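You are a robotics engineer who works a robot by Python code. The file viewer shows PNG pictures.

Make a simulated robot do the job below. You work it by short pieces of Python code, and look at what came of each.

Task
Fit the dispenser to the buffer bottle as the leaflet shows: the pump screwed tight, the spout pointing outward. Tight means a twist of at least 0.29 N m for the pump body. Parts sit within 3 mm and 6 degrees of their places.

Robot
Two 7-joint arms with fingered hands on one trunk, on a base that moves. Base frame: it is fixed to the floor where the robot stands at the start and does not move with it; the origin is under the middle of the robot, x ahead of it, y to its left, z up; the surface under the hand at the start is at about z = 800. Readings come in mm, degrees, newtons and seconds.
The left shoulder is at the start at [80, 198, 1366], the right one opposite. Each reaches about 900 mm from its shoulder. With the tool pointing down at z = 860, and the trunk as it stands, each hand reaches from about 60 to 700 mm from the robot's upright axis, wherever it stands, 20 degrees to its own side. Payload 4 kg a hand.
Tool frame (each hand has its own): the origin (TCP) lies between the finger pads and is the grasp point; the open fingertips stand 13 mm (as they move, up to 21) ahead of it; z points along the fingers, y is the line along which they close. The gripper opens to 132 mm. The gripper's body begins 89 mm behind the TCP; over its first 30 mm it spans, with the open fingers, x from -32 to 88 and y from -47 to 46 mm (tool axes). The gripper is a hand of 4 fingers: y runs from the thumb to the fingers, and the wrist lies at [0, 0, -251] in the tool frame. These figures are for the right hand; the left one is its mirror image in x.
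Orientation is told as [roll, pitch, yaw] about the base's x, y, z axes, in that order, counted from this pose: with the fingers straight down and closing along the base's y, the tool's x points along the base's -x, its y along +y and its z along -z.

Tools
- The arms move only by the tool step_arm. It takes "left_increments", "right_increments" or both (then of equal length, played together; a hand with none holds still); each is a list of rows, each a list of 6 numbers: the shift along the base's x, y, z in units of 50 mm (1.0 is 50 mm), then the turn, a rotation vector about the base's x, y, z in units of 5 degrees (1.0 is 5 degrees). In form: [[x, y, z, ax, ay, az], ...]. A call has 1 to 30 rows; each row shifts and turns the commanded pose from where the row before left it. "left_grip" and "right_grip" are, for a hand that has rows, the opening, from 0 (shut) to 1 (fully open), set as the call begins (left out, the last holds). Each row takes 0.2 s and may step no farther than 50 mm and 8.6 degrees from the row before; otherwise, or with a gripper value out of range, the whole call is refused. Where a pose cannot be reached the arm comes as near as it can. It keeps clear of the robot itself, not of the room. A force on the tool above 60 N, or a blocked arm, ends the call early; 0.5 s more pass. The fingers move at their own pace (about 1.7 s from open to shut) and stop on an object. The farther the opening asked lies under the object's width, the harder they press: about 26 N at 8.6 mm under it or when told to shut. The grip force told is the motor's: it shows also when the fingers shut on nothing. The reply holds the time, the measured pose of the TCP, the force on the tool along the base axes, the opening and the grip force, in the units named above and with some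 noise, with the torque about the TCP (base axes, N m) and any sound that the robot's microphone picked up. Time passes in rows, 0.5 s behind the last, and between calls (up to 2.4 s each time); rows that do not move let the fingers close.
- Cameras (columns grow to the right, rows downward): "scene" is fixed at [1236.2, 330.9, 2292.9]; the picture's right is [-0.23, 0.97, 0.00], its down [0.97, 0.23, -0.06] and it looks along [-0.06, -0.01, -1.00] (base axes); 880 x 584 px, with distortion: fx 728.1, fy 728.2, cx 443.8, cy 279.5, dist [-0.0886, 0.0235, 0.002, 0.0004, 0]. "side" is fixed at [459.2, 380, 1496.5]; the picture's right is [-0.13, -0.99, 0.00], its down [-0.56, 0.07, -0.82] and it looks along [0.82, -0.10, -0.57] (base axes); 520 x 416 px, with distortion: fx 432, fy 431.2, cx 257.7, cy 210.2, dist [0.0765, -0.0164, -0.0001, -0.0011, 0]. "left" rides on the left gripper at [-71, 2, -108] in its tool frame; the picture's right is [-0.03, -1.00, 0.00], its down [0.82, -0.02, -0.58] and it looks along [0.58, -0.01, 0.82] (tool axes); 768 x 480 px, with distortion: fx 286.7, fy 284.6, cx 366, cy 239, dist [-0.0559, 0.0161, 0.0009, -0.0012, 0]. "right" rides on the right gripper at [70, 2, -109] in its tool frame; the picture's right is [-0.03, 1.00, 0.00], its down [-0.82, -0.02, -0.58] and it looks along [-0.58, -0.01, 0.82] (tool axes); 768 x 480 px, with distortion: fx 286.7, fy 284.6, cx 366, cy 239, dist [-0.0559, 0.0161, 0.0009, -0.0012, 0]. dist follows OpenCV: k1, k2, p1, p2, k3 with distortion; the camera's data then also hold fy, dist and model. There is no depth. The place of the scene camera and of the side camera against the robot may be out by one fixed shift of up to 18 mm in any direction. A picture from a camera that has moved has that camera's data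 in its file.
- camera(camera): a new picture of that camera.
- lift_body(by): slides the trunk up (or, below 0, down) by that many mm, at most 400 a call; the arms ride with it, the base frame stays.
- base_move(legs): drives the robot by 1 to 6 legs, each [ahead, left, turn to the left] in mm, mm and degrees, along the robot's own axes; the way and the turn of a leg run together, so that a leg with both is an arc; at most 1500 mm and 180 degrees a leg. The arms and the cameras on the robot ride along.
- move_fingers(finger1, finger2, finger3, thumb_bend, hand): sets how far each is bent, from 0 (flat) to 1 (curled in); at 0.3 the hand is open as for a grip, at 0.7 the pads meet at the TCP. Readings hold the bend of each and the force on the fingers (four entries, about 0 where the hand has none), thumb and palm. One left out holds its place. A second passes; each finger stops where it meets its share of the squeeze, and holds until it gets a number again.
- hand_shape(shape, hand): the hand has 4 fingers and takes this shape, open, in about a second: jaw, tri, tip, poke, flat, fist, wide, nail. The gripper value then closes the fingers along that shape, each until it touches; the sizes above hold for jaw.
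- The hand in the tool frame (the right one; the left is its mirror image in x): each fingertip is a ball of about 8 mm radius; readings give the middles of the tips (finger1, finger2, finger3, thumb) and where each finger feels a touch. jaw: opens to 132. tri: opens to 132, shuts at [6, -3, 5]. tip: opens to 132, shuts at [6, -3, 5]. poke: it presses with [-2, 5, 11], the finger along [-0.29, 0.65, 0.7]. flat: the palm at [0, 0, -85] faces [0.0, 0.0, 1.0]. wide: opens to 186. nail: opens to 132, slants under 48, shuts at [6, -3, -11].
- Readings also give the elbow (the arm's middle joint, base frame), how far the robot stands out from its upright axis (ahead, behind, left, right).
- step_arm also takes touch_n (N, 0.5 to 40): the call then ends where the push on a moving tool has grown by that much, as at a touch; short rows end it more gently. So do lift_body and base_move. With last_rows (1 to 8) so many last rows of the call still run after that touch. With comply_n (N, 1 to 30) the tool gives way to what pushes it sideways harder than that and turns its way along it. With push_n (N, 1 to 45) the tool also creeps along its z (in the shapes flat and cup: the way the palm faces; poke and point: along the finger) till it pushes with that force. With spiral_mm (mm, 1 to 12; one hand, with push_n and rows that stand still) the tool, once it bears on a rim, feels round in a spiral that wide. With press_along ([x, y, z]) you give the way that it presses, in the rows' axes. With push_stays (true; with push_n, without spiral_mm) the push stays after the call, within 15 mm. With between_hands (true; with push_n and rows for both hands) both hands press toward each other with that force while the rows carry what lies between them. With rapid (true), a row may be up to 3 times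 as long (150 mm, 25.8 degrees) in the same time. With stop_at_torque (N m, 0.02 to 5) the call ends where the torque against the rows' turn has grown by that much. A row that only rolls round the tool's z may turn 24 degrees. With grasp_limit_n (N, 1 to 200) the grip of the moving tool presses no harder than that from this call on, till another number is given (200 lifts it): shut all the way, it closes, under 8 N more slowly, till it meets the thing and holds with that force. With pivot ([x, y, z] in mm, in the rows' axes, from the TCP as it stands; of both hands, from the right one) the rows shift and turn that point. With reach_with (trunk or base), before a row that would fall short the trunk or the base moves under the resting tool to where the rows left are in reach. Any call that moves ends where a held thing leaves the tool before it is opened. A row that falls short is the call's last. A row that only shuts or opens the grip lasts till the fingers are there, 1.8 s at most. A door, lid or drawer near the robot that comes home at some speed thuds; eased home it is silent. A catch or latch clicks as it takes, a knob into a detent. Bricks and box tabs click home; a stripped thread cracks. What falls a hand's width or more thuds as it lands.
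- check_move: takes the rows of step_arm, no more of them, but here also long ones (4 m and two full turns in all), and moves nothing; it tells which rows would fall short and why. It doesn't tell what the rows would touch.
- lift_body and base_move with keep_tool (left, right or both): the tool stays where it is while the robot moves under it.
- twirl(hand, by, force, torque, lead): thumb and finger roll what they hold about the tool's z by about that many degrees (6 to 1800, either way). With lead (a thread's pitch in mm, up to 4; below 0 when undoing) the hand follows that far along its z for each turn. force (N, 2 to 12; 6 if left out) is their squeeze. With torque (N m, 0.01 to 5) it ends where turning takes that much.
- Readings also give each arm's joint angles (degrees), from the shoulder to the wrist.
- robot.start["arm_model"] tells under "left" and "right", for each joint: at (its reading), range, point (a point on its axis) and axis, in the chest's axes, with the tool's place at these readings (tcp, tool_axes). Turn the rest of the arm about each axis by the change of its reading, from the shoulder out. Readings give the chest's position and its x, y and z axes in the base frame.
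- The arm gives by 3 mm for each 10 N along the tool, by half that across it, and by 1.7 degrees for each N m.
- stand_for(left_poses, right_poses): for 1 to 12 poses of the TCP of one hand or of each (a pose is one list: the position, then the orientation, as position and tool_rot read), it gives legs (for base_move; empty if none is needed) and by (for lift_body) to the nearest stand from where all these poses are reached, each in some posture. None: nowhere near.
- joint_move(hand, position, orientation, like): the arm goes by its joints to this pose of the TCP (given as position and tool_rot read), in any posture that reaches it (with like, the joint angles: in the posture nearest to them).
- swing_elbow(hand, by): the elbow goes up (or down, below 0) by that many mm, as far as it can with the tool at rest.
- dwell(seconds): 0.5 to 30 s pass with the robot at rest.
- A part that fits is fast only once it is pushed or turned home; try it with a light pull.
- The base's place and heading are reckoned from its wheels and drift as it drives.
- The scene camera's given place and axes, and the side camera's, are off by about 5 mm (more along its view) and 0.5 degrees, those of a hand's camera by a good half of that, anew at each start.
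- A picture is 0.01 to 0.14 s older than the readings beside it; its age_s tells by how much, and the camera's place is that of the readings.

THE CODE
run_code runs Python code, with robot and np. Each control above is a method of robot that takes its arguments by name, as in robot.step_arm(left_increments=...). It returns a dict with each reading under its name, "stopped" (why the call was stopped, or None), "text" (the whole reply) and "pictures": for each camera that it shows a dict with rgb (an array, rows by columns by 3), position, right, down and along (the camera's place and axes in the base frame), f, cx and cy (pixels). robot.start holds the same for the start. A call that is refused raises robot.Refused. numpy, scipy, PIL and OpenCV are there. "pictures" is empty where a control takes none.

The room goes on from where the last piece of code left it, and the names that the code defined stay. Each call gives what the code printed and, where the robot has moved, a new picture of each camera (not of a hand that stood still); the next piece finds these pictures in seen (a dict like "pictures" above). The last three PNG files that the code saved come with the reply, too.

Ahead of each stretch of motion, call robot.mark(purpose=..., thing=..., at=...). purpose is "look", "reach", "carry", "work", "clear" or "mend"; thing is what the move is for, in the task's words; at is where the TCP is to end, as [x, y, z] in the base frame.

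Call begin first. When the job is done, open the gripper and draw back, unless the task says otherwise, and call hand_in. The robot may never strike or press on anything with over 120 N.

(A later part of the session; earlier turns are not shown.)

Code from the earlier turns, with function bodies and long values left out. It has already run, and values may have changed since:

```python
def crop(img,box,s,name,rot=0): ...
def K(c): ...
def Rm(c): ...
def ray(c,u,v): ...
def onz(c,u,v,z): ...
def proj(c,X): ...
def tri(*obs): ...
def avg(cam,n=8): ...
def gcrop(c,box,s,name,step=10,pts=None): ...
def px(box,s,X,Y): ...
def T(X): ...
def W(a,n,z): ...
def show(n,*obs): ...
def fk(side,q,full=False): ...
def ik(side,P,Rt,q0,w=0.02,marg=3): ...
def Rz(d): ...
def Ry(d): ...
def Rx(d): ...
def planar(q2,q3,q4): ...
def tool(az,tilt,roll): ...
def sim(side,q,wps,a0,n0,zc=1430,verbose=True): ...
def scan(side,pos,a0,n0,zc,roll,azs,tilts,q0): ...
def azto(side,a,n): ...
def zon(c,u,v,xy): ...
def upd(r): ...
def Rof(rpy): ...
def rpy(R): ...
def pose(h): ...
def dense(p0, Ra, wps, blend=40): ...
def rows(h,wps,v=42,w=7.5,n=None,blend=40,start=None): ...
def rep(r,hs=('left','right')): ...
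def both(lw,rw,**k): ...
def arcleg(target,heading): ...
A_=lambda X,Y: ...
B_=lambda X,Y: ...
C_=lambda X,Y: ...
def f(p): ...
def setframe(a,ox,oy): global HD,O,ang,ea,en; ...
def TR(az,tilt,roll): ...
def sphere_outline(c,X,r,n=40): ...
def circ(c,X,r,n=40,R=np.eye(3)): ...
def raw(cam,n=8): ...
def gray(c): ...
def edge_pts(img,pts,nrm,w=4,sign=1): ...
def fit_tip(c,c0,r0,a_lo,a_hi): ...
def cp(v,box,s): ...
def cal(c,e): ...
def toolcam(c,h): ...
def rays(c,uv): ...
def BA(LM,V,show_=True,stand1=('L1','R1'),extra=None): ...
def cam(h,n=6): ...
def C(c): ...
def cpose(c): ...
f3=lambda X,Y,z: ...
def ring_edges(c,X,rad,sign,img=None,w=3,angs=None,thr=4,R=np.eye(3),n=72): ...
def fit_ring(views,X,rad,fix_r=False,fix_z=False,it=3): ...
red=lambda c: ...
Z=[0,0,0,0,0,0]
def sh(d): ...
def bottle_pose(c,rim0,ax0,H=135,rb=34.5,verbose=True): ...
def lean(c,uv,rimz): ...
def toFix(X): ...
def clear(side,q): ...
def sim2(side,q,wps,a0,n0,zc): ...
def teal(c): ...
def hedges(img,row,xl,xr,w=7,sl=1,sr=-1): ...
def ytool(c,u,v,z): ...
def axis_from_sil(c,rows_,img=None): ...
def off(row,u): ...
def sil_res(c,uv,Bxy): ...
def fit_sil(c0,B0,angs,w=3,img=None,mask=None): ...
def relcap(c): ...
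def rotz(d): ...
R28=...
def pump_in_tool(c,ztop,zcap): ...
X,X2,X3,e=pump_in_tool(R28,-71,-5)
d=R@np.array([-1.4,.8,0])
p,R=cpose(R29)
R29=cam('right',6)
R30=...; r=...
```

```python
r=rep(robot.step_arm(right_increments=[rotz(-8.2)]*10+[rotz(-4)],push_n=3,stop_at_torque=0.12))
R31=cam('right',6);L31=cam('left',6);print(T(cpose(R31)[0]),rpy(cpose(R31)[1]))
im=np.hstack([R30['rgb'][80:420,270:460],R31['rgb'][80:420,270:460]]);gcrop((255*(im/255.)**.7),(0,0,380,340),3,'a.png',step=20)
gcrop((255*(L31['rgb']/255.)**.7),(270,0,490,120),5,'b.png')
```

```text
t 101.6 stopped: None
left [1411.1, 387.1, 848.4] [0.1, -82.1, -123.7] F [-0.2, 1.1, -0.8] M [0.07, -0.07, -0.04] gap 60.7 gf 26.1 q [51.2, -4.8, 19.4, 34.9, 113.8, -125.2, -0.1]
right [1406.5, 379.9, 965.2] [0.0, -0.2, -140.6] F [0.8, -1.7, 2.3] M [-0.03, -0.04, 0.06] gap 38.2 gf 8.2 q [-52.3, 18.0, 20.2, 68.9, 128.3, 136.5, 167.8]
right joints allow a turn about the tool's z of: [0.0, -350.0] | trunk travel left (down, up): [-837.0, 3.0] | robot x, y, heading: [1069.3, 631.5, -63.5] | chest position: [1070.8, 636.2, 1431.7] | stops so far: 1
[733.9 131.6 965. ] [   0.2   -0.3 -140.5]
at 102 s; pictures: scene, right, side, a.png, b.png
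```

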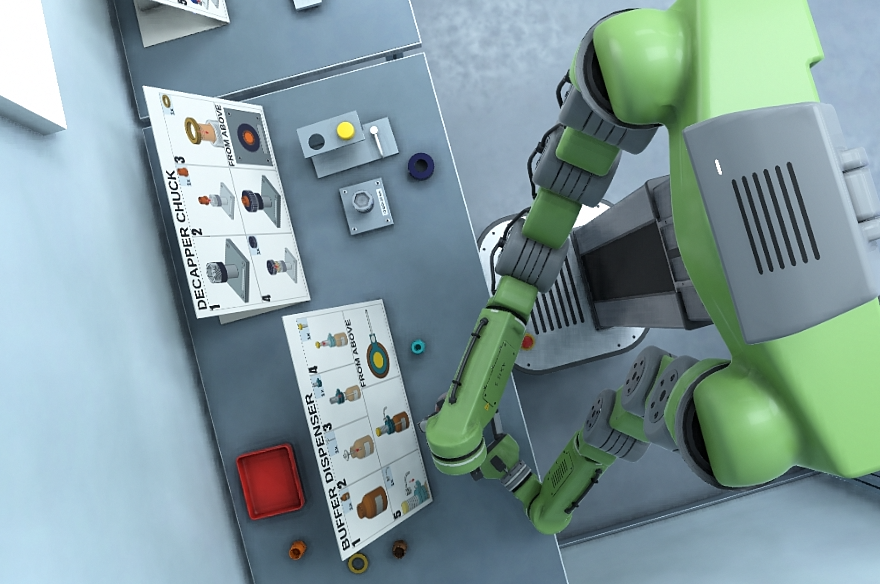

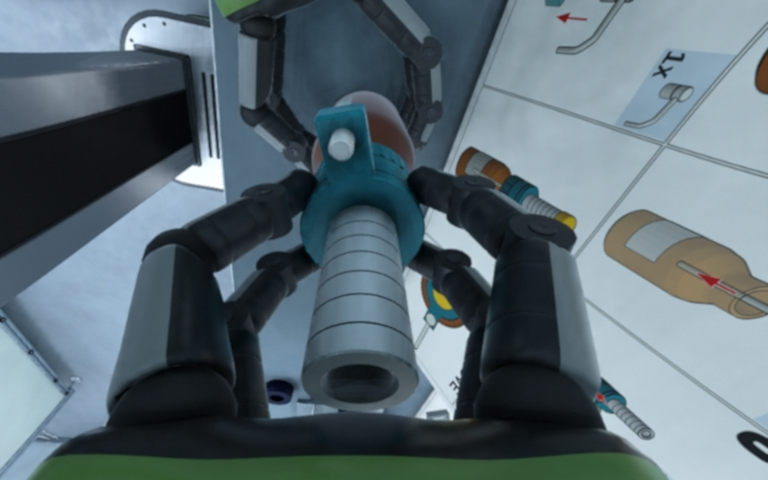

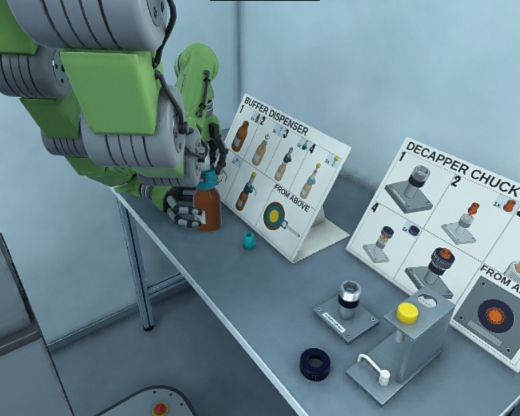

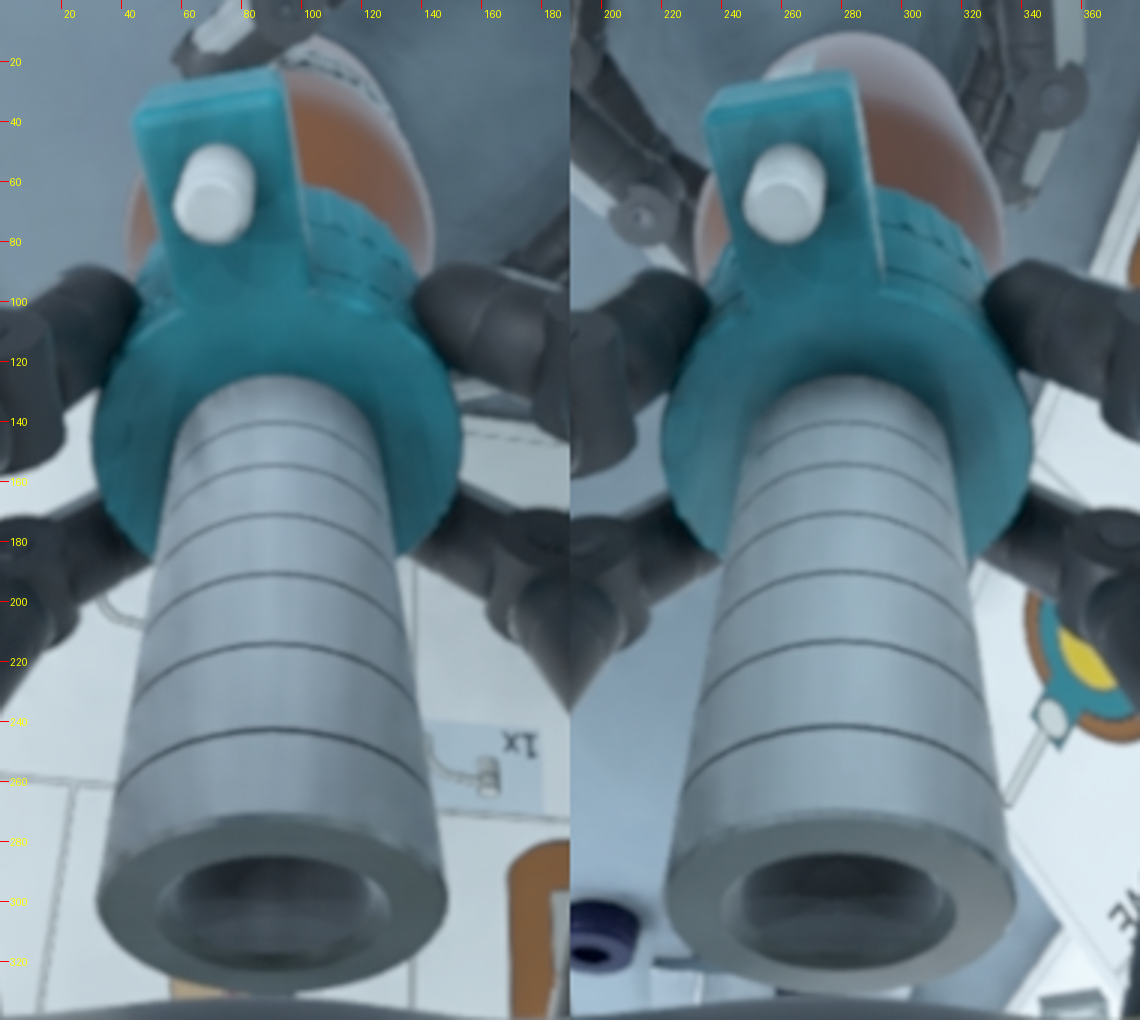

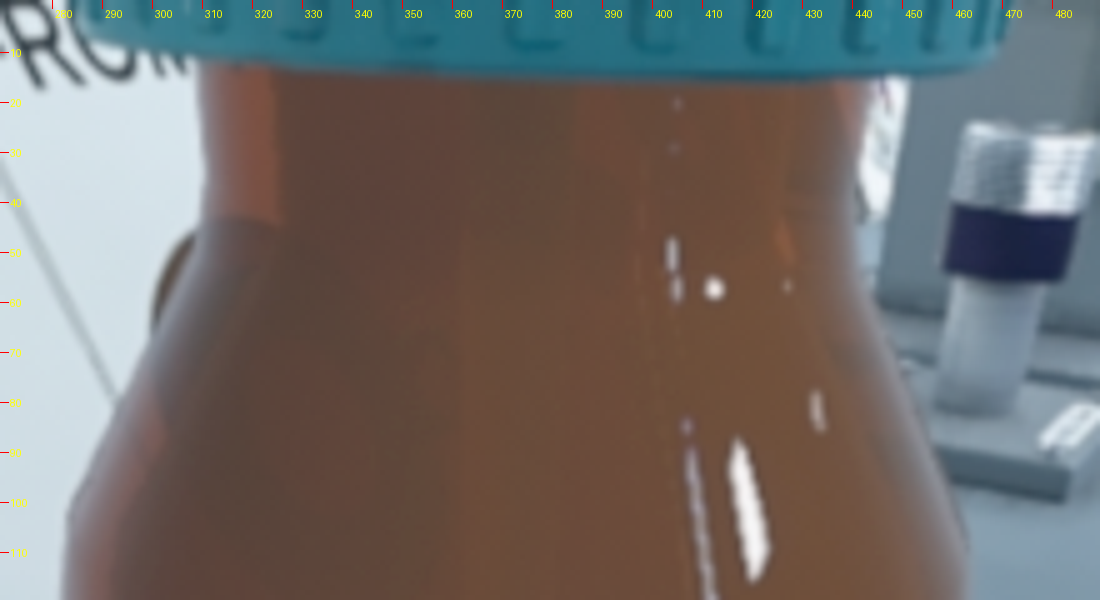

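```python
Bc=W(734.3,132,0)
for u,v in ((569,100),(571,141),(610,95),(640,92)):
    X=onz(C(R30),u,v,940);print(T(X),np.linalg.norm((X-Bc)[:2]))
for (u,v),(u2,v2) in (((571,141),(177,50)),((569,100),(196,17))):
    show('cam corner',(C(R30),u,v),(C(R28),u2,v2))
print(T(L31['position']))
```

```text
[818.   71.3 940. ] 103.38408502150382
[828.5  88.1 940. ] 103.89585609525163
[835.2  66.6 940. ] 120.23636458967151
[847.8  63.5 940. ] 132.56550632874112
cam corner [1460.5  460.6  954.8] [1.9, 1.9] table [819.1  84.3 954.8]
cam corner [1471.9  477.7  910.2] [1.5, 1.5] table [836.9  74.1 910.2]
[827.5  82.4 934.5]
at 102 s; pictures: none, as the robot has not moved
```

```python
robot.mark(purpose='reach',thing='pump body (new grip on its cap)',at=(Bc+[0,0,966]).round().tolist())
rr=[Z]*4+[sh([0,0,1.5])]+[rotz(12)]+[rotz(24)]*7+[rotz(11.5)]
r=rep(robot.step_arm(right_increments=rr,right_grip=0.92),('right',))
R32=cam('right',6);p,R=cpose(R32);print(T(p))
X,X2,X3,e=pump_in_tool(R32,-71,-5)
gcrop((255*(R32['rgb']/255.)**.7),(280,80,450,420),3.3,'a.png',pts=e,step=20)
```

```text
t 106.4 stopped: None
right [1405.4, 380.1, 965.6] [0.4, 0.1, 50.8] F [0.6, -0.3, 0.4] M [-0.02, 0.0, 0.05] gap 121.7 gf 0.1 q [-52.1, 9.4, 42.0, 50.6, 134.2, 128.3, -18.1]
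right joints allow a turn about the tool's z of: [200.0, -160.0] | trunk travel left (down, up): [-837.0, 3.0] | robot x, y, heading: [1069.3, 631.5, -63.5] | chest position: [1070.8, 636.2, 1431.7] | stops so far: 1
[734.7 130.9 964.2]
ring [ 737.3  131.5 1035.8] r 14.50 rms 0.23 [12]
ring [736.9 131.6 969.2] r 14.50 rms 0.38 [26]
ring [737.4 131.4 968.4] r 26.80 rms 0.73 [22]
top [ -2.1  -1.1 -71.6] barrel foot [-1.8 -1.5 -5. ] cap [-2.2 -1.5 -4.2]
at 106 s; pictures: scene, right, side, a.png
```

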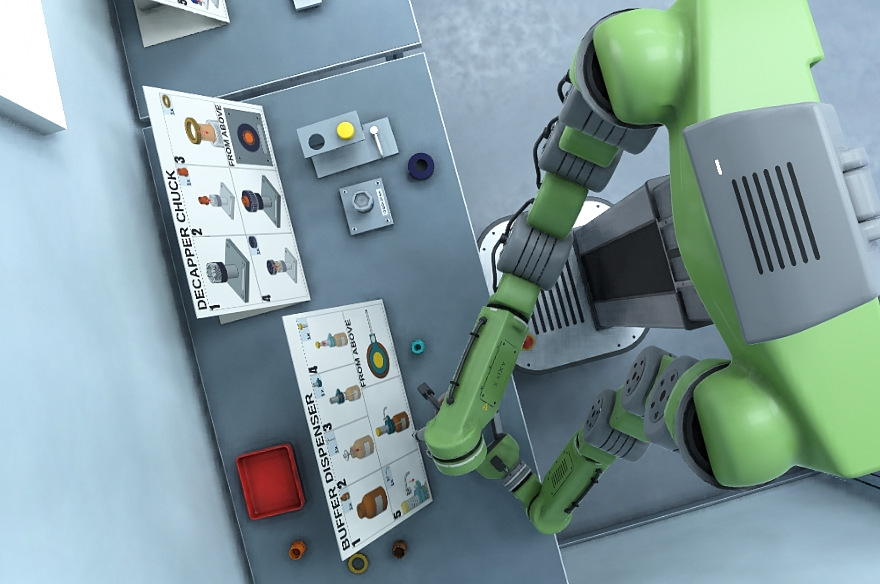

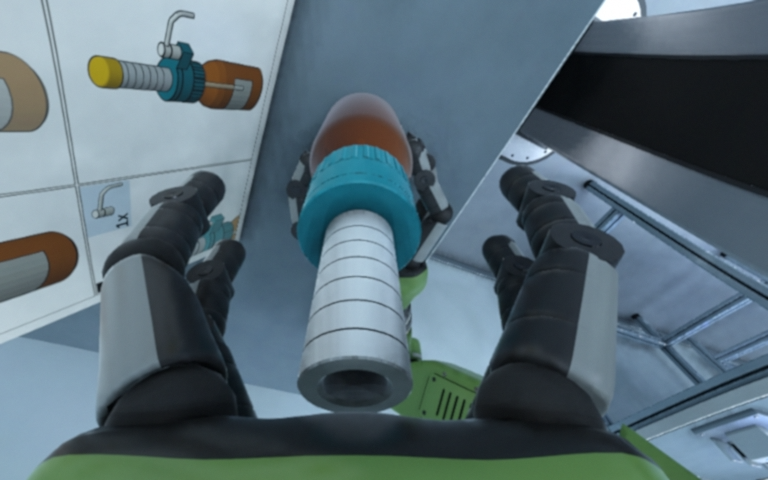

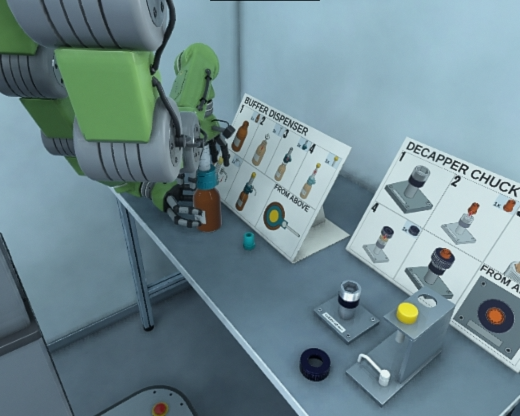

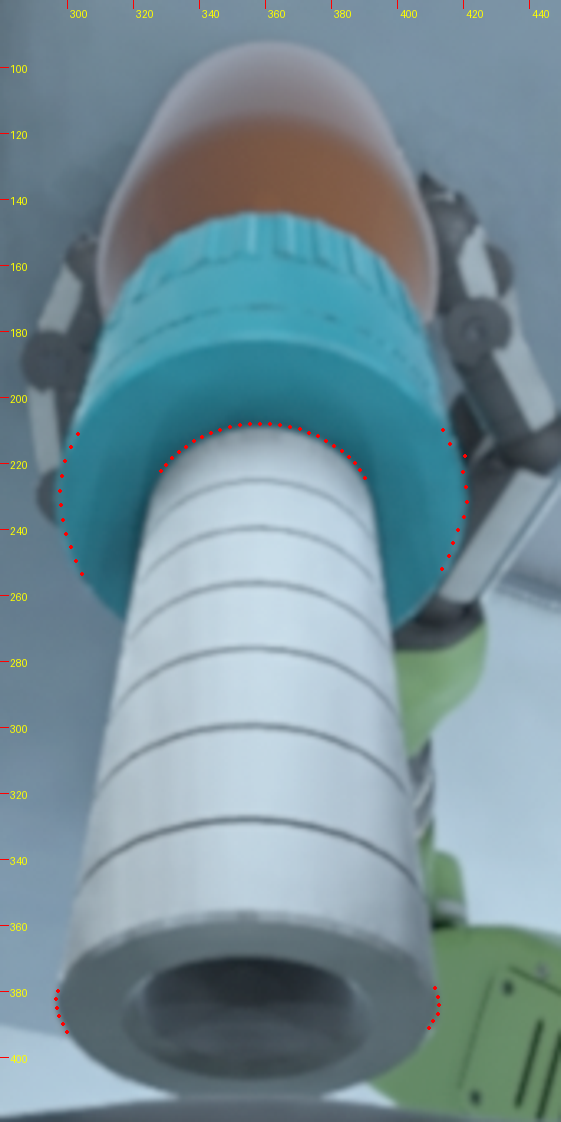

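```python
robot.mark(purpose='work',thing='pump body',at=(Bc+[0,0,963]).round().tolist())
r=rep(robot.step_arm(right_increments=[sh(R@np.array([-1.5,-1.2,0]))]+[Z]*13,right_grip=0,grasp_limit_n=10),('right',))
print([(k,v) for k,v in r.items() if k.startswith('right') and('touch' in k or 'finger forces' in k)])
R33=cam('right',6);L33=cam('left',6);print(T(cpose(R33)[0]))
if min(np.array(r['right_finger forces'])[[0,1,2,4]])>2:
    r=rep(robot.step_arm(right_increments=[rotz(-4)]+[rotz(-7)]*26,push_n=3,stop_at_torque=0.1))
    R34=cam('right',6);L34=cam('left',6);print(T(cpose(R34)[0]))
    im=np.hstack([R33['rgb'][80:420,270:460],R34['rgb'][80:420,270:460]]);gcrop((255*(im/255.)**.7),(0,0,380,340),3,'a.png',step=20)
    gcrop((255*(np.vstack([L33['rgb'][:70],L34['rgb'][:70]])/255.)**.7),(270,0,490,140),5,'b.png')
```

```text
t 109.7 stopped: None
right [1407.4, 381.4, 967.2] [0.3, 0.2, 50.5] F [-0.2, -0.5, 0.1] M [0.0, -0.01, 0.01] gap 46.9 gf 0.2 q [-52.2, 9.9, 41.7, 50.4, 134.3, 128.1, -17.6]
right joints allow a turn about the tool's z of: [200.0, -160.0] | trunk travel left (down, up): [-837.0, 3.0] | robot x, y, heading: [1069.3, 631.5, -63.5] | chest position: [1070.9, 636.2, 1431.7] | stops so far: 1
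[('right_finger forces', [0.1, 0.1, 0.1, 0.1, 0.0, 0.1])]
[737.2 131.7 965.7]
at 110 s; pictures: scene, right, side
```

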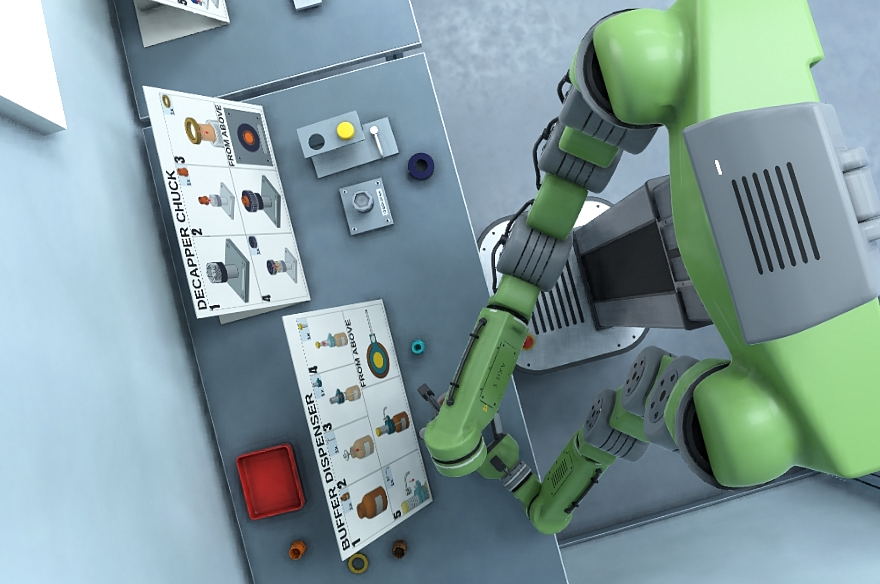

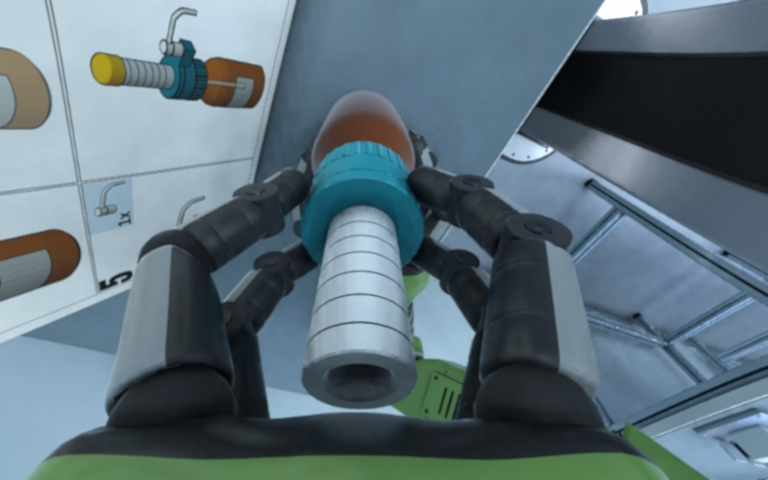

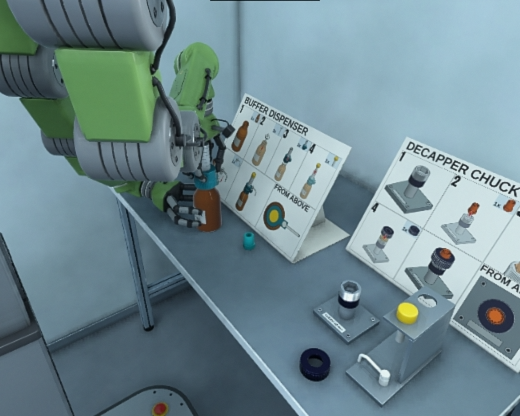

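```python
R33=cam('right',6);L33=cam('left',6)
r=rep(robot.step_arm(right_increments=[Z,rotz(-4)]+[rotz(-7)]*26,push_n=3,stop_at_torque=0.1))
print([(k,v) for k,v in r.items() if k.startswith('right') and('touch' in k or 'finger forces' in k)])
R34=cam('right',6);L34=cam('left',6);print(T(cpose(R34)[0]))
im=np.hstack([R33['rgb'][80:420,270:460],R34['rgb'][80:420,270:460]]);gcrop((255*(im/255.)**.7),(0,0,380,340),3,'a.png',step=20)
gcrop((255*(np.vstack([L33['rgb'][:70],L34['rgb'][:70]])/255.)**.7),(270,0,490,140),5,'b.png')
```

```text
t 116.0 stopped: None
left [1411.4, 387.1, 848.6] [-1.6, -82.0, -121.9] F [1.6, 0.0, 1.3] M [0.12, 0.07, -0.09] gap 60.7 gf 26.3 q [51.2, -4.8, 19.5, 34.8, 113.8, -125.2, 0.2]
right [1408.0, 380.6, 963.2] [0.2, -0.3, -135.2] F [-1.4, 0.2, 2.5] M [-0.05, 0.03, 0.04] gap 35.1 gf 10.1 q [-52.4, 19.4, 17.5, 70.2, 128.3, 136.4, 162.6]
right joints allow a turn about the tool's z of: [10.0, -350.0] | trunk travel left (down, up): [-837.0, 3.0] | robot x, y, heading: [1069.3, 631.5, -63.5] | chest position: [1070.7, 636.4, 1431.7] | stops so far: 1
[('right_finger forces', [10.9, 8.7, 12.1, 0.0, 8.3, 0.1]), ('right_touch', [[15.6, 20.7, 6.0], [-15.0, 20.1, 6.3], [-16.3, -20.0, 5.5], [14.7, -22.3, 2.8]])]
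[735.5 132.8 963.6]
at 116 s; pictures: scene, right, side, a.png, b.png
```

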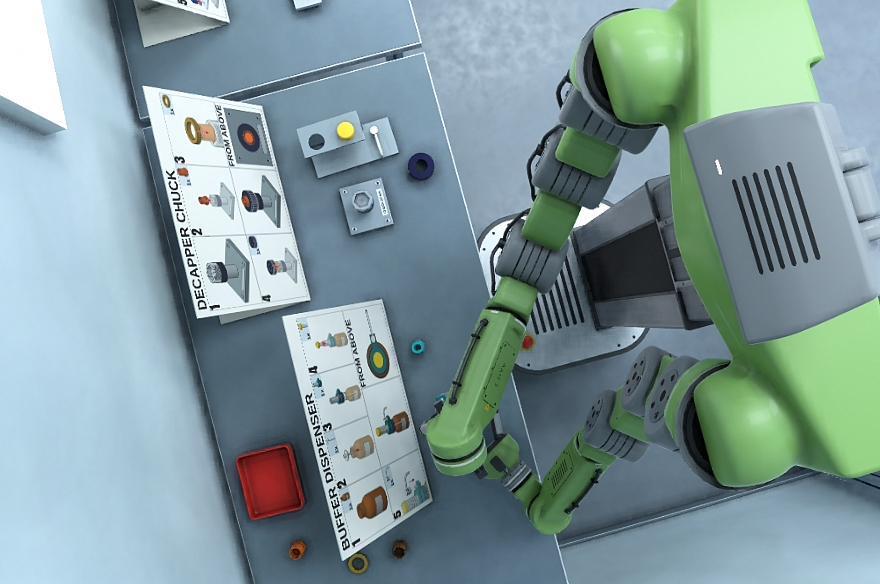

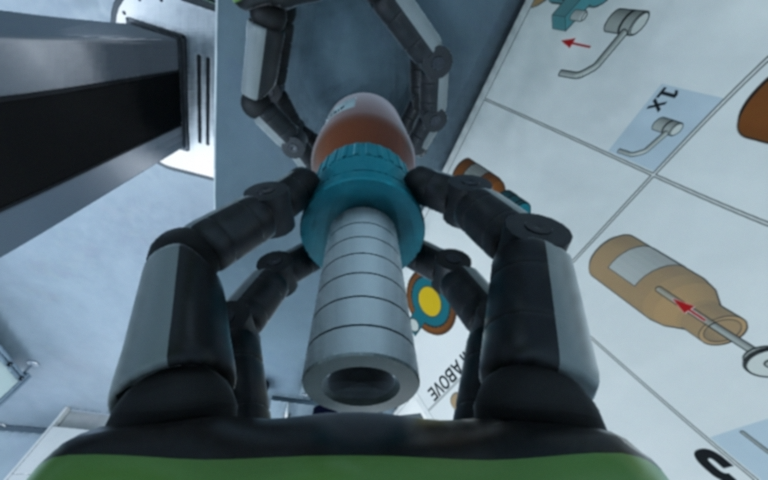

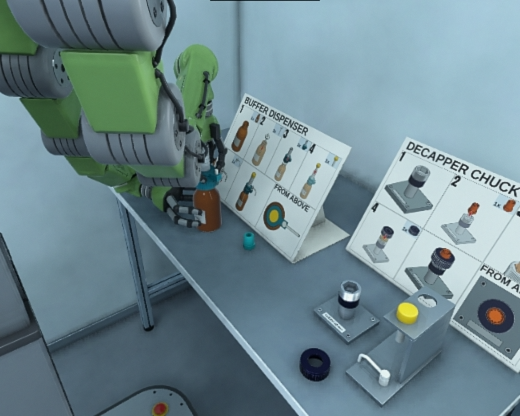

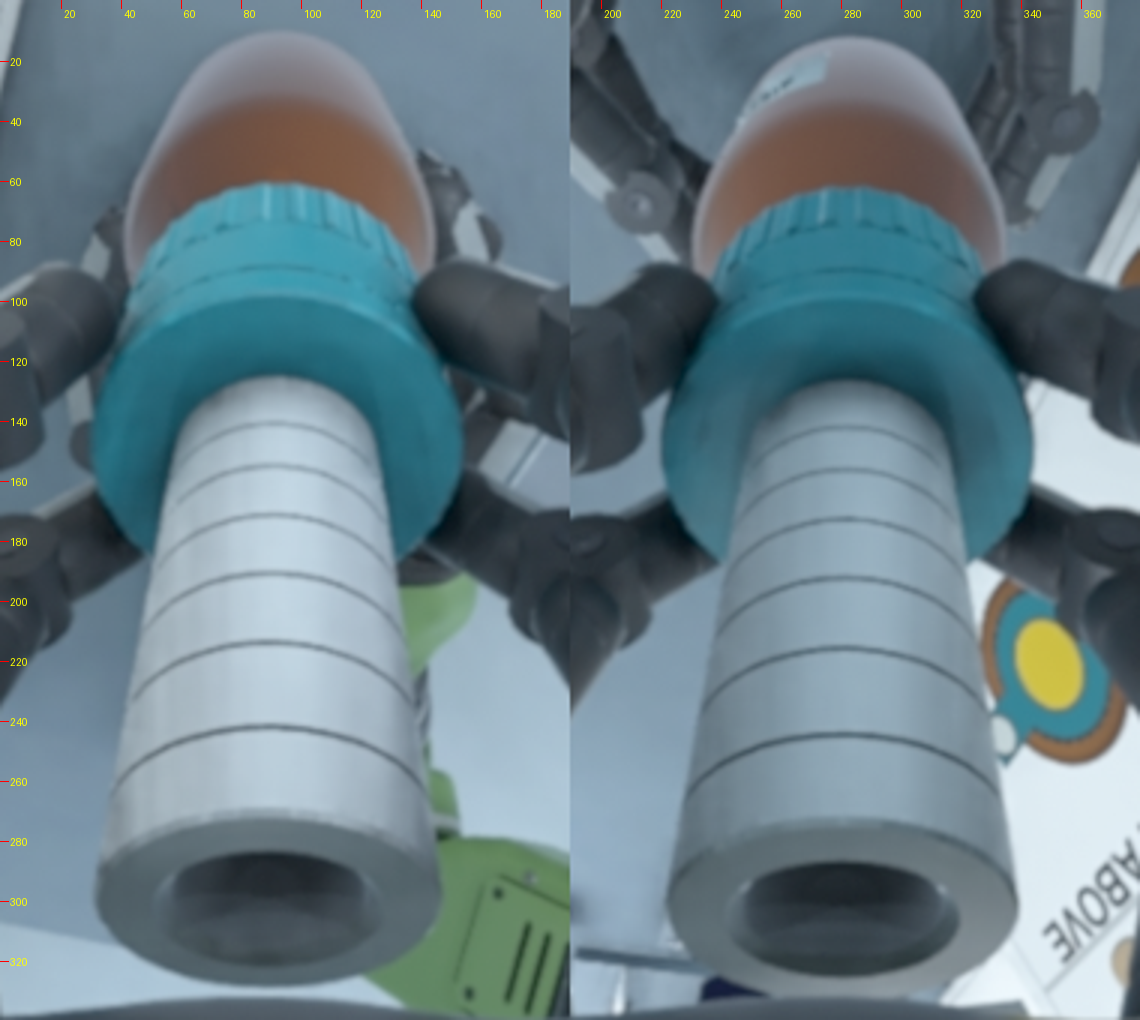

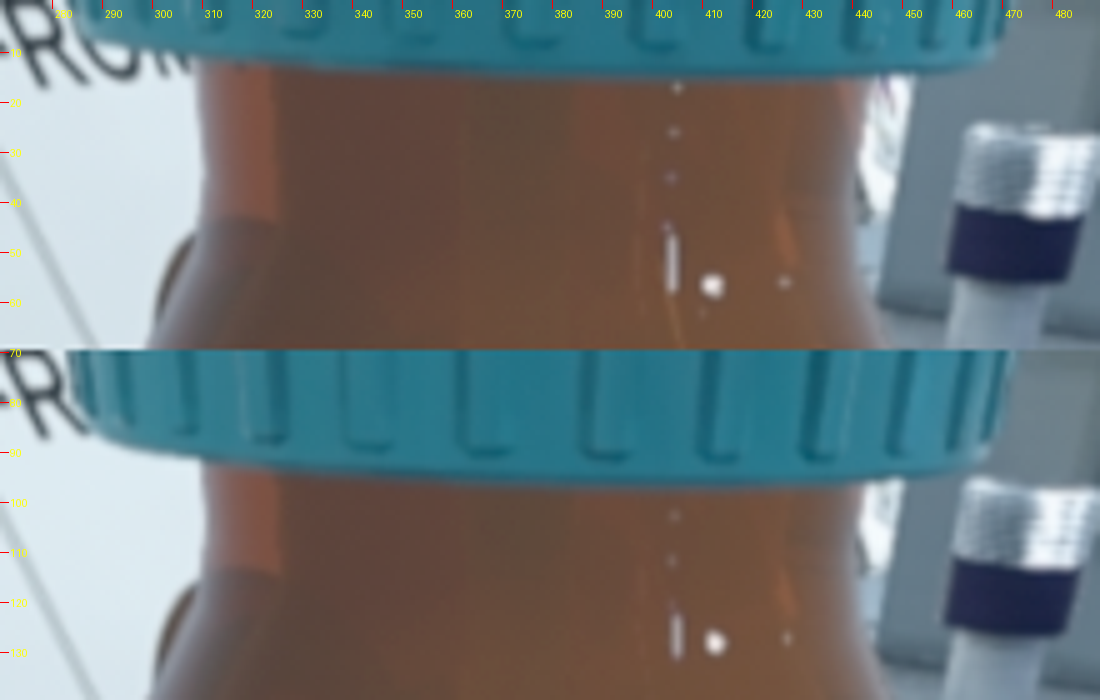

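```python
robot.mark(purpose='reach',thing='pump body (new grip on its cap)',at=(Bc+[0,0,964]).round().tolist())
rr=[Z]*4+[sh([0,0,1.0])]+[rotz(11)]+[rotz(23)]*14+[rotz(11)]
r=rep(robot.step_arm(right_increments=rr,right_grip=0.92,grasp_limit_n=200),('right',))
R35=cam('right',6);p,R=cpose(R35);print(T(p))
X,X2,X3,e=pump_in_tool(R35,-71,-5)
off_=(R.T@((X2+X3)/2-p))*[1,1,0]
gcrop((255*(R35['rgb']/255.)**.7),(280,80,450,420),3.3,'a.png',pts=e,step=20)
if np.linalg.norm(off_)<4:
    robot.mark(purpose='work',thing='pump body',at=(Bc+[0,0,961]).round().tolist())
    r=rep(robot.step_arm(right_increments=[sh(R@off_*.8)]+[Z]*5,right_grip=0.245),('right',))
    print([(k,v) for k,v in r.items() if k.startswith('right') and('touch' in k or 'finger forces' in k)])
```

```text
t 122.3 stopped: None
right [1408.5, 381.1, 963.9] [0.1, 0.1, -151.0] F [0.3, -0.7, 0.1] M [0.01, -0.03, 0.0] gap 121.9 gf 0.1 q [-52.4, 5.1, 56.8, 34.6, 139.7, 118.8, -170.5]
right joints allow a turn about the tool's z of: [350.0, 0.0] | trunk travel left (down, up): [-837.0, 3.0] | robot x, y, heading: [1069.3, 631.5, -63.5] | chest position: [1070.9, 636.2, 1431.7] | stops so far: 1
[736.5 132.  963.3]
ring [ 733.8  132.5 1034.8] r 14.50 rms 0.28 [12]
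ring [733.8 132.7 968.3] r 14.50 rms 0.26 [26]
ring [733.9 132.5 968.5] r 26.80 rms 0.19 [22]
top [ -2.8   0.6 -71.6] barrel foot [-2.8  0.6 -5. ] cap [-2.6  0.4 -5.3]
t 123.9 stopped: None
right [1406.3, 379.3, 964.2] [0.0, -0.1, -151.2] F [-0.4, 0.0, 0.0] M [0.03, -0.01, -0.04] gap 42.6 gf 6.0 q [-52.1, 4.9, 57.0, 34.8, 139.6, 119.0, -170.6]
right joints allow a turn about the tool's z of: [350.0, 0.0] | trunk travel left (down, up): [-837.0, 3.0] | robot x, y, heading: [1069.3, 631.5, -63.5] | chest position: [1070.8, 636.2, 1431.7] | stops so far: 1
[('right_finger forces', [1.2, 0.4, 1.3, 0.1, 0.1, 0.1]), ('right_touch', [[15.2, 21.7, 5.3], [-15.7, 19.7, 5.3], [-13.9, -23.9, 5.2], None])]
at 124 s; pictures: scene, right, side, a.png
```

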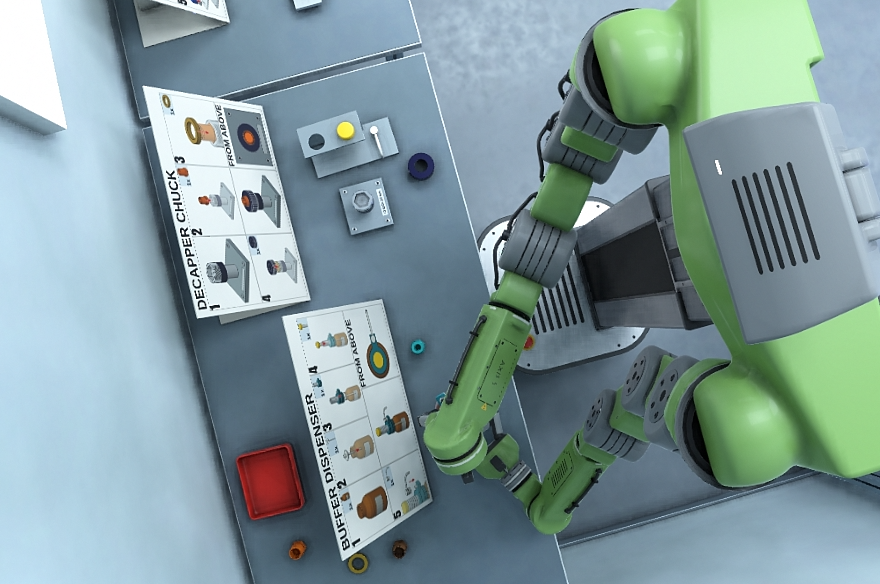

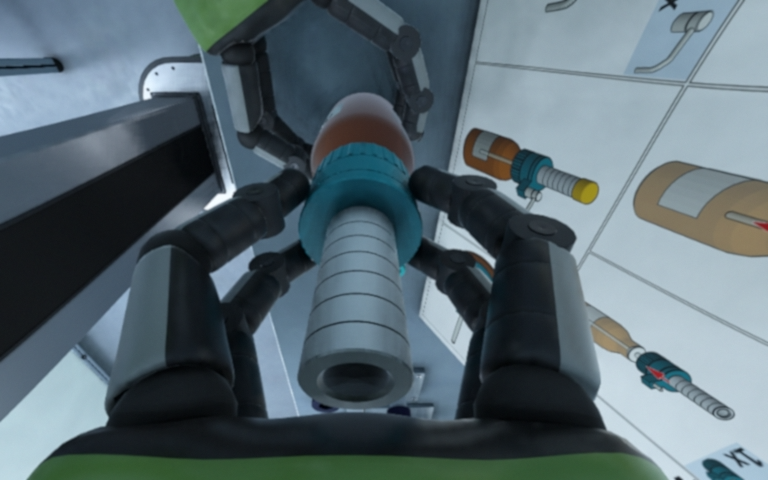

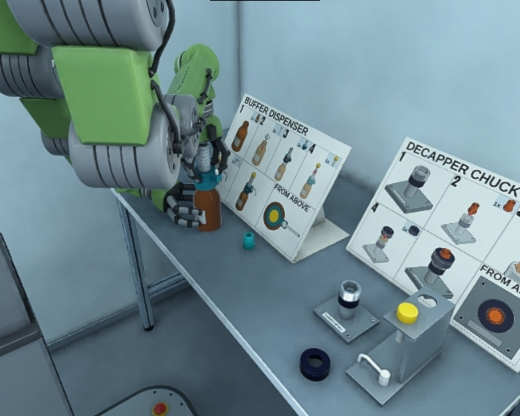

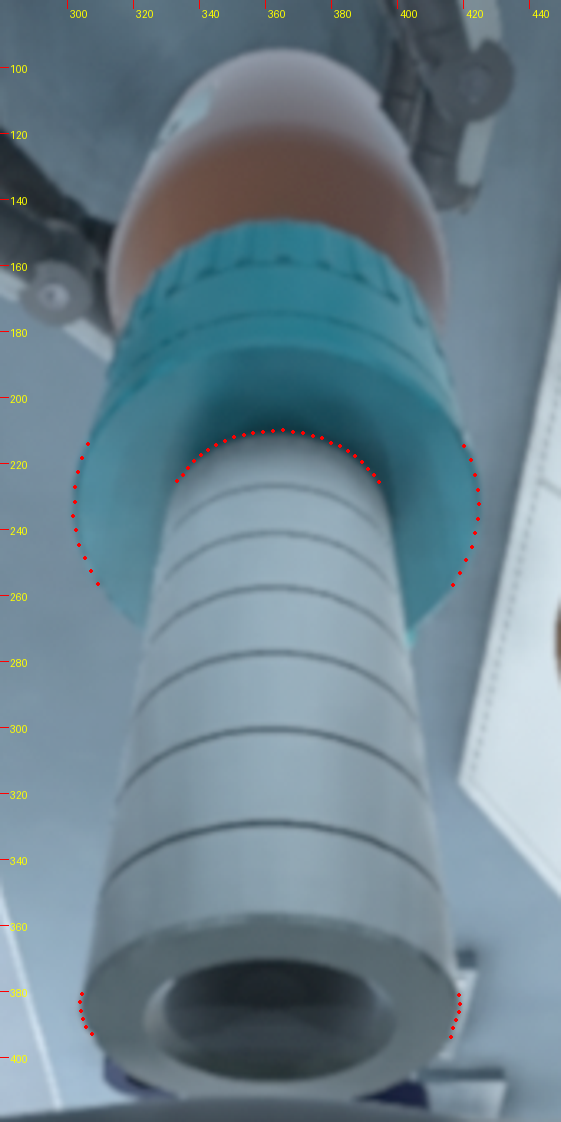

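```python
R36=cam('right',6);L36=cam('left',6)
r=rep(robot.step_arm(right_increments=[Z,Z,rotz(-4)]+[rotz(-7.5)]*27,right_grip=0,grasp_limit_n=10,push_n=3,stop_at_torque=0.1))
print([(k,v) for k,v in r.items() if k.startswith('right') and('touch' in k or 'finger forces' in k)])
R37=cam('right',6);L37=cam('left',6);print(T(cpose(R37)[0]))
im=np.hstack([R36['rgb'][80:420,270:460],R37['rgb'][80:420,270:460]]);gcrop((255*(im/255.)**.7),(0,0,380,340),3,'a.png',step=20)
gcrop((255*(np.vstack([L36['rgb'][:70],L37['rgb'][:70]])/255.)**.7),(270,0,490,140),5,'b.png')
```

```text
t 131.1 stopped: None
left [1410.3, 385.9, 848.4] [-0.3, -81.9, -123.3] F [-1.5, -2.8, 1.7] M [0.17, -0.15, -0.06] gap 60.5 gf 25.1 q [51.0, -5.1, 19.6, 35.2, 113.6, -124.9, 0.0]
right [1406.9, 380.5, 960.6] [0.2, 0.0, 2.3] F [2.2, 2.7, 1.1] M [-0.01, -0.03, 0.07] gap 40.2 gf 10.1 q [-52.1, 13.6, 30.4, 60.3, 132.3, 131.5, 28.4]
right joints allow a turn about the tool's z of: [150.0, -210.0] | trunk travel left (down, up): [-837.0, 3.0] | robot x, y, heading: [1069.3, 631.5, -63.5] | chest position: [1070.9, 636.3, 1431.7] | stops so far: 1
[('right_finger forces', [9.4, 9.1, 10.2, 0.0, 5.3, 0.0]), ('right_touch', [[14.4, 21.7, 4.9], [-15.5, 18.7, 5.1], [-13.9, -23.7, 5.5], [16.1, -23.3, 3.7]])]
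[735.7 132.3 959.4]
at 131 s; pictures: scene, right, side, a.png, b.png
```

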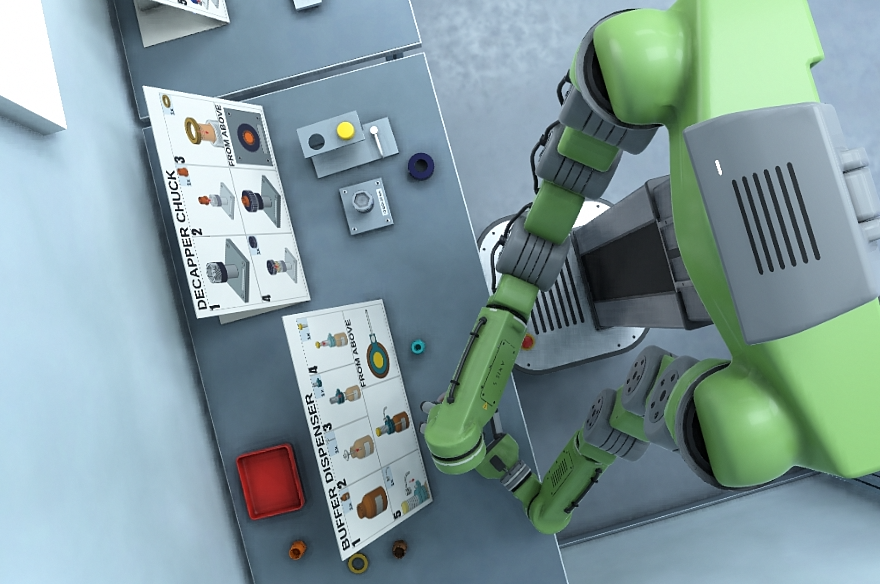

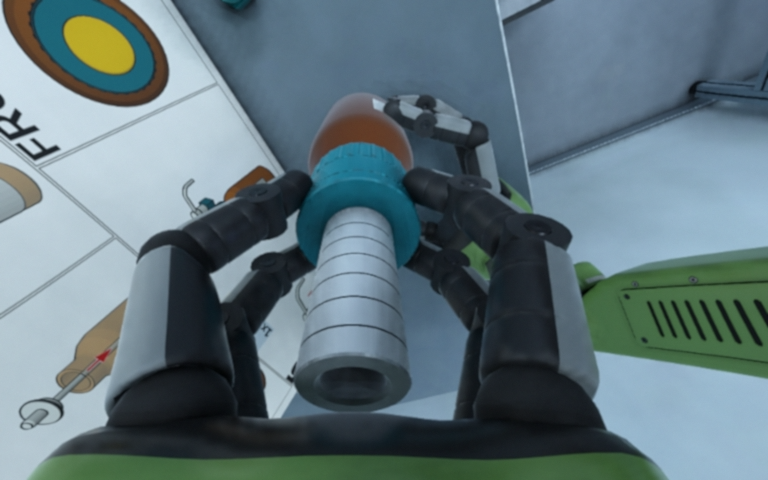

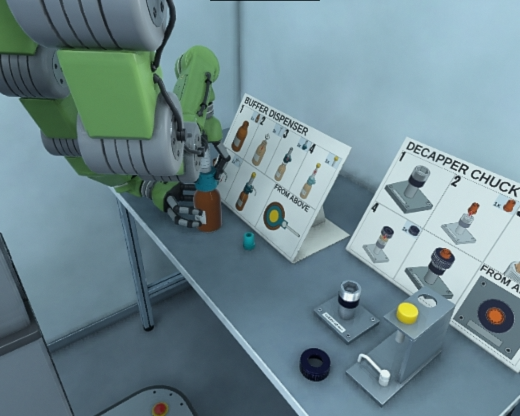

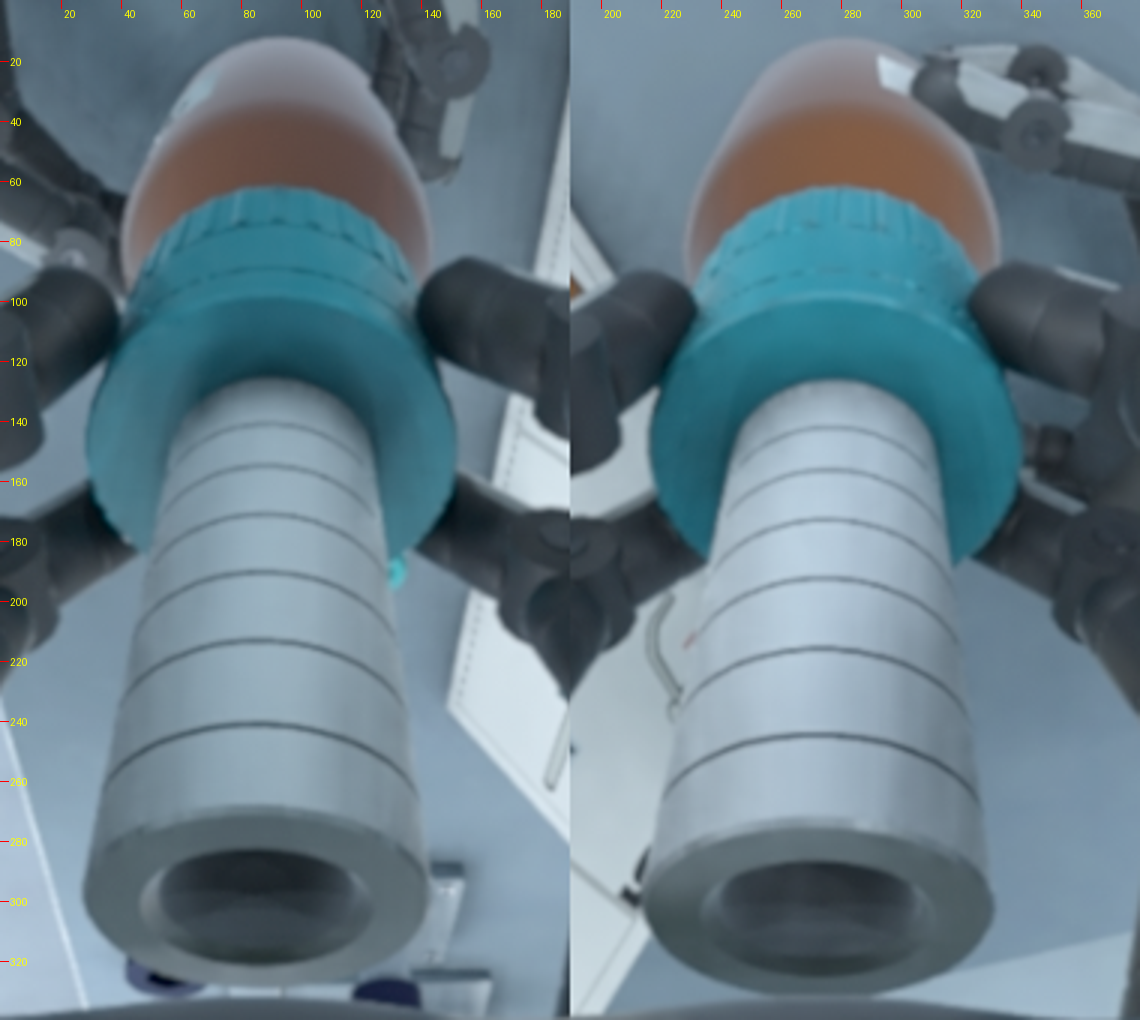

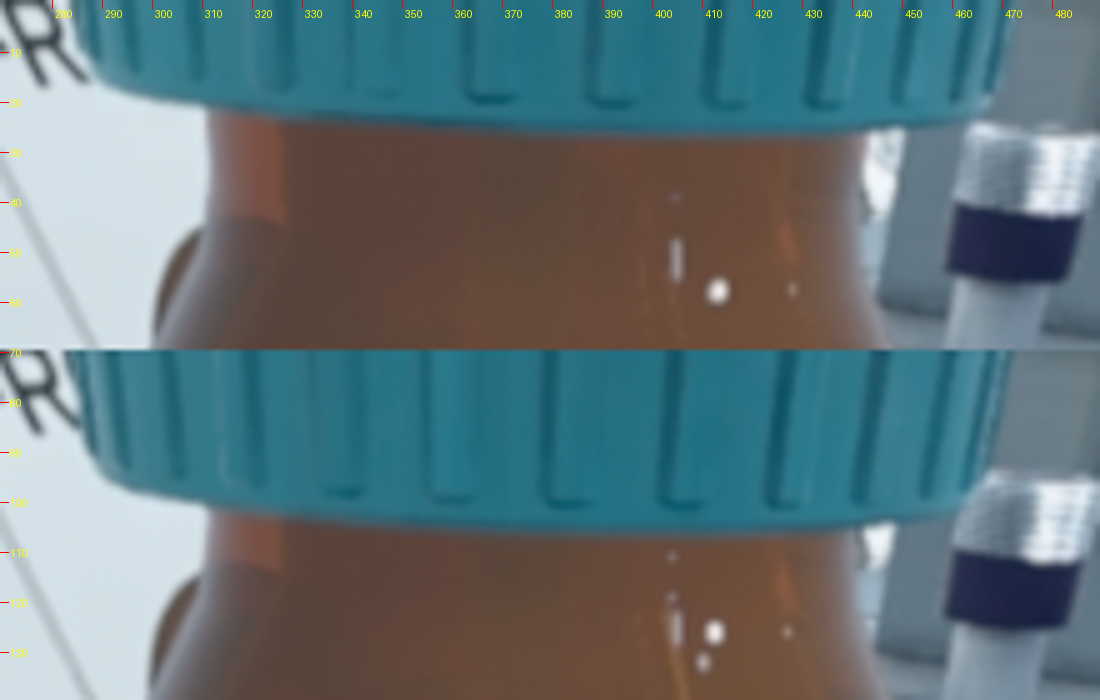

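```python
r=rep(robot.step_arm(right_increments=[rotz(-3)]*8+[rotz(-5)]*22,push_n=3,stop_at_torque=0.1))
print([(k,v) for k,v in r.items() if k.startswith('right') and('touch' in k or 'finger forces' in k)])
R38=cam('right',6);L38=cam('left',6);print(T(cpose(R38)[0]))
im=np.hstack([R37['rgb'][80:420,270:460],R38['rgb'][80:420,270:460]]);gcrop((255*(im/255.)**.7),(0,0,380,340),3,'a.png',step=20)
gcrop((255*(np.vstack([L37['rgb'][:70],L38['rgb'][:70]])/255.)**.7),(270,0,490,140),5,'b.png')
```

```text
t 133.1 stopped: stopped in row 7 (right hand): the torque grew by the amount asked; the commanded pose is now the measured one
left [1410.1, 386.2, 848.5] [-0.4, -81.5, -123.5] F [0.4, -0.8, 0.0] M [0.11, -0.09, -0.06] gap 60.5 gf 26.4 q [50.9, -5.3, 19.9, 35.4, 113.5, -125.0, 0.3]
right [1406.0, 380.7, 959.7] [0.2, 0.0, -15.9] F [-0.7, 0.4, -0.1] M [-0.05, 0.06, 0.08] gap 40.2 gf 10.1 q [-52.2, 14.7, 28.1, 62.0, 131.8, 132.3, 46.1]
right joints allow a turn about the tool's z of: [130.0, -230.0] | trunk travel left (down, up): [-841.0, -1.0] | robot x, y, heading: [1069.3, 631.5, -63.6] | chest position: [1071.0, 636.0, 1431.7] | stops so far: 1 | stopped in row 7 (right hand): the torque grew by the amount asked; the commanded pose is now the measured one
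[('right_finger forces', [10.0, 7.9, 10.3, 0.1, 5.2, 0.1]), ('right_touch', [[15.8, 20.7, 4.3], [-15.9, 19.0, 6.1], [-14.4, -23.5, 5.6], [15.6, -23.1, 3.7]])]
[735.5 131.9 959.9]
at 133 s; pictures: scene, right, side, a.png, b.png
```

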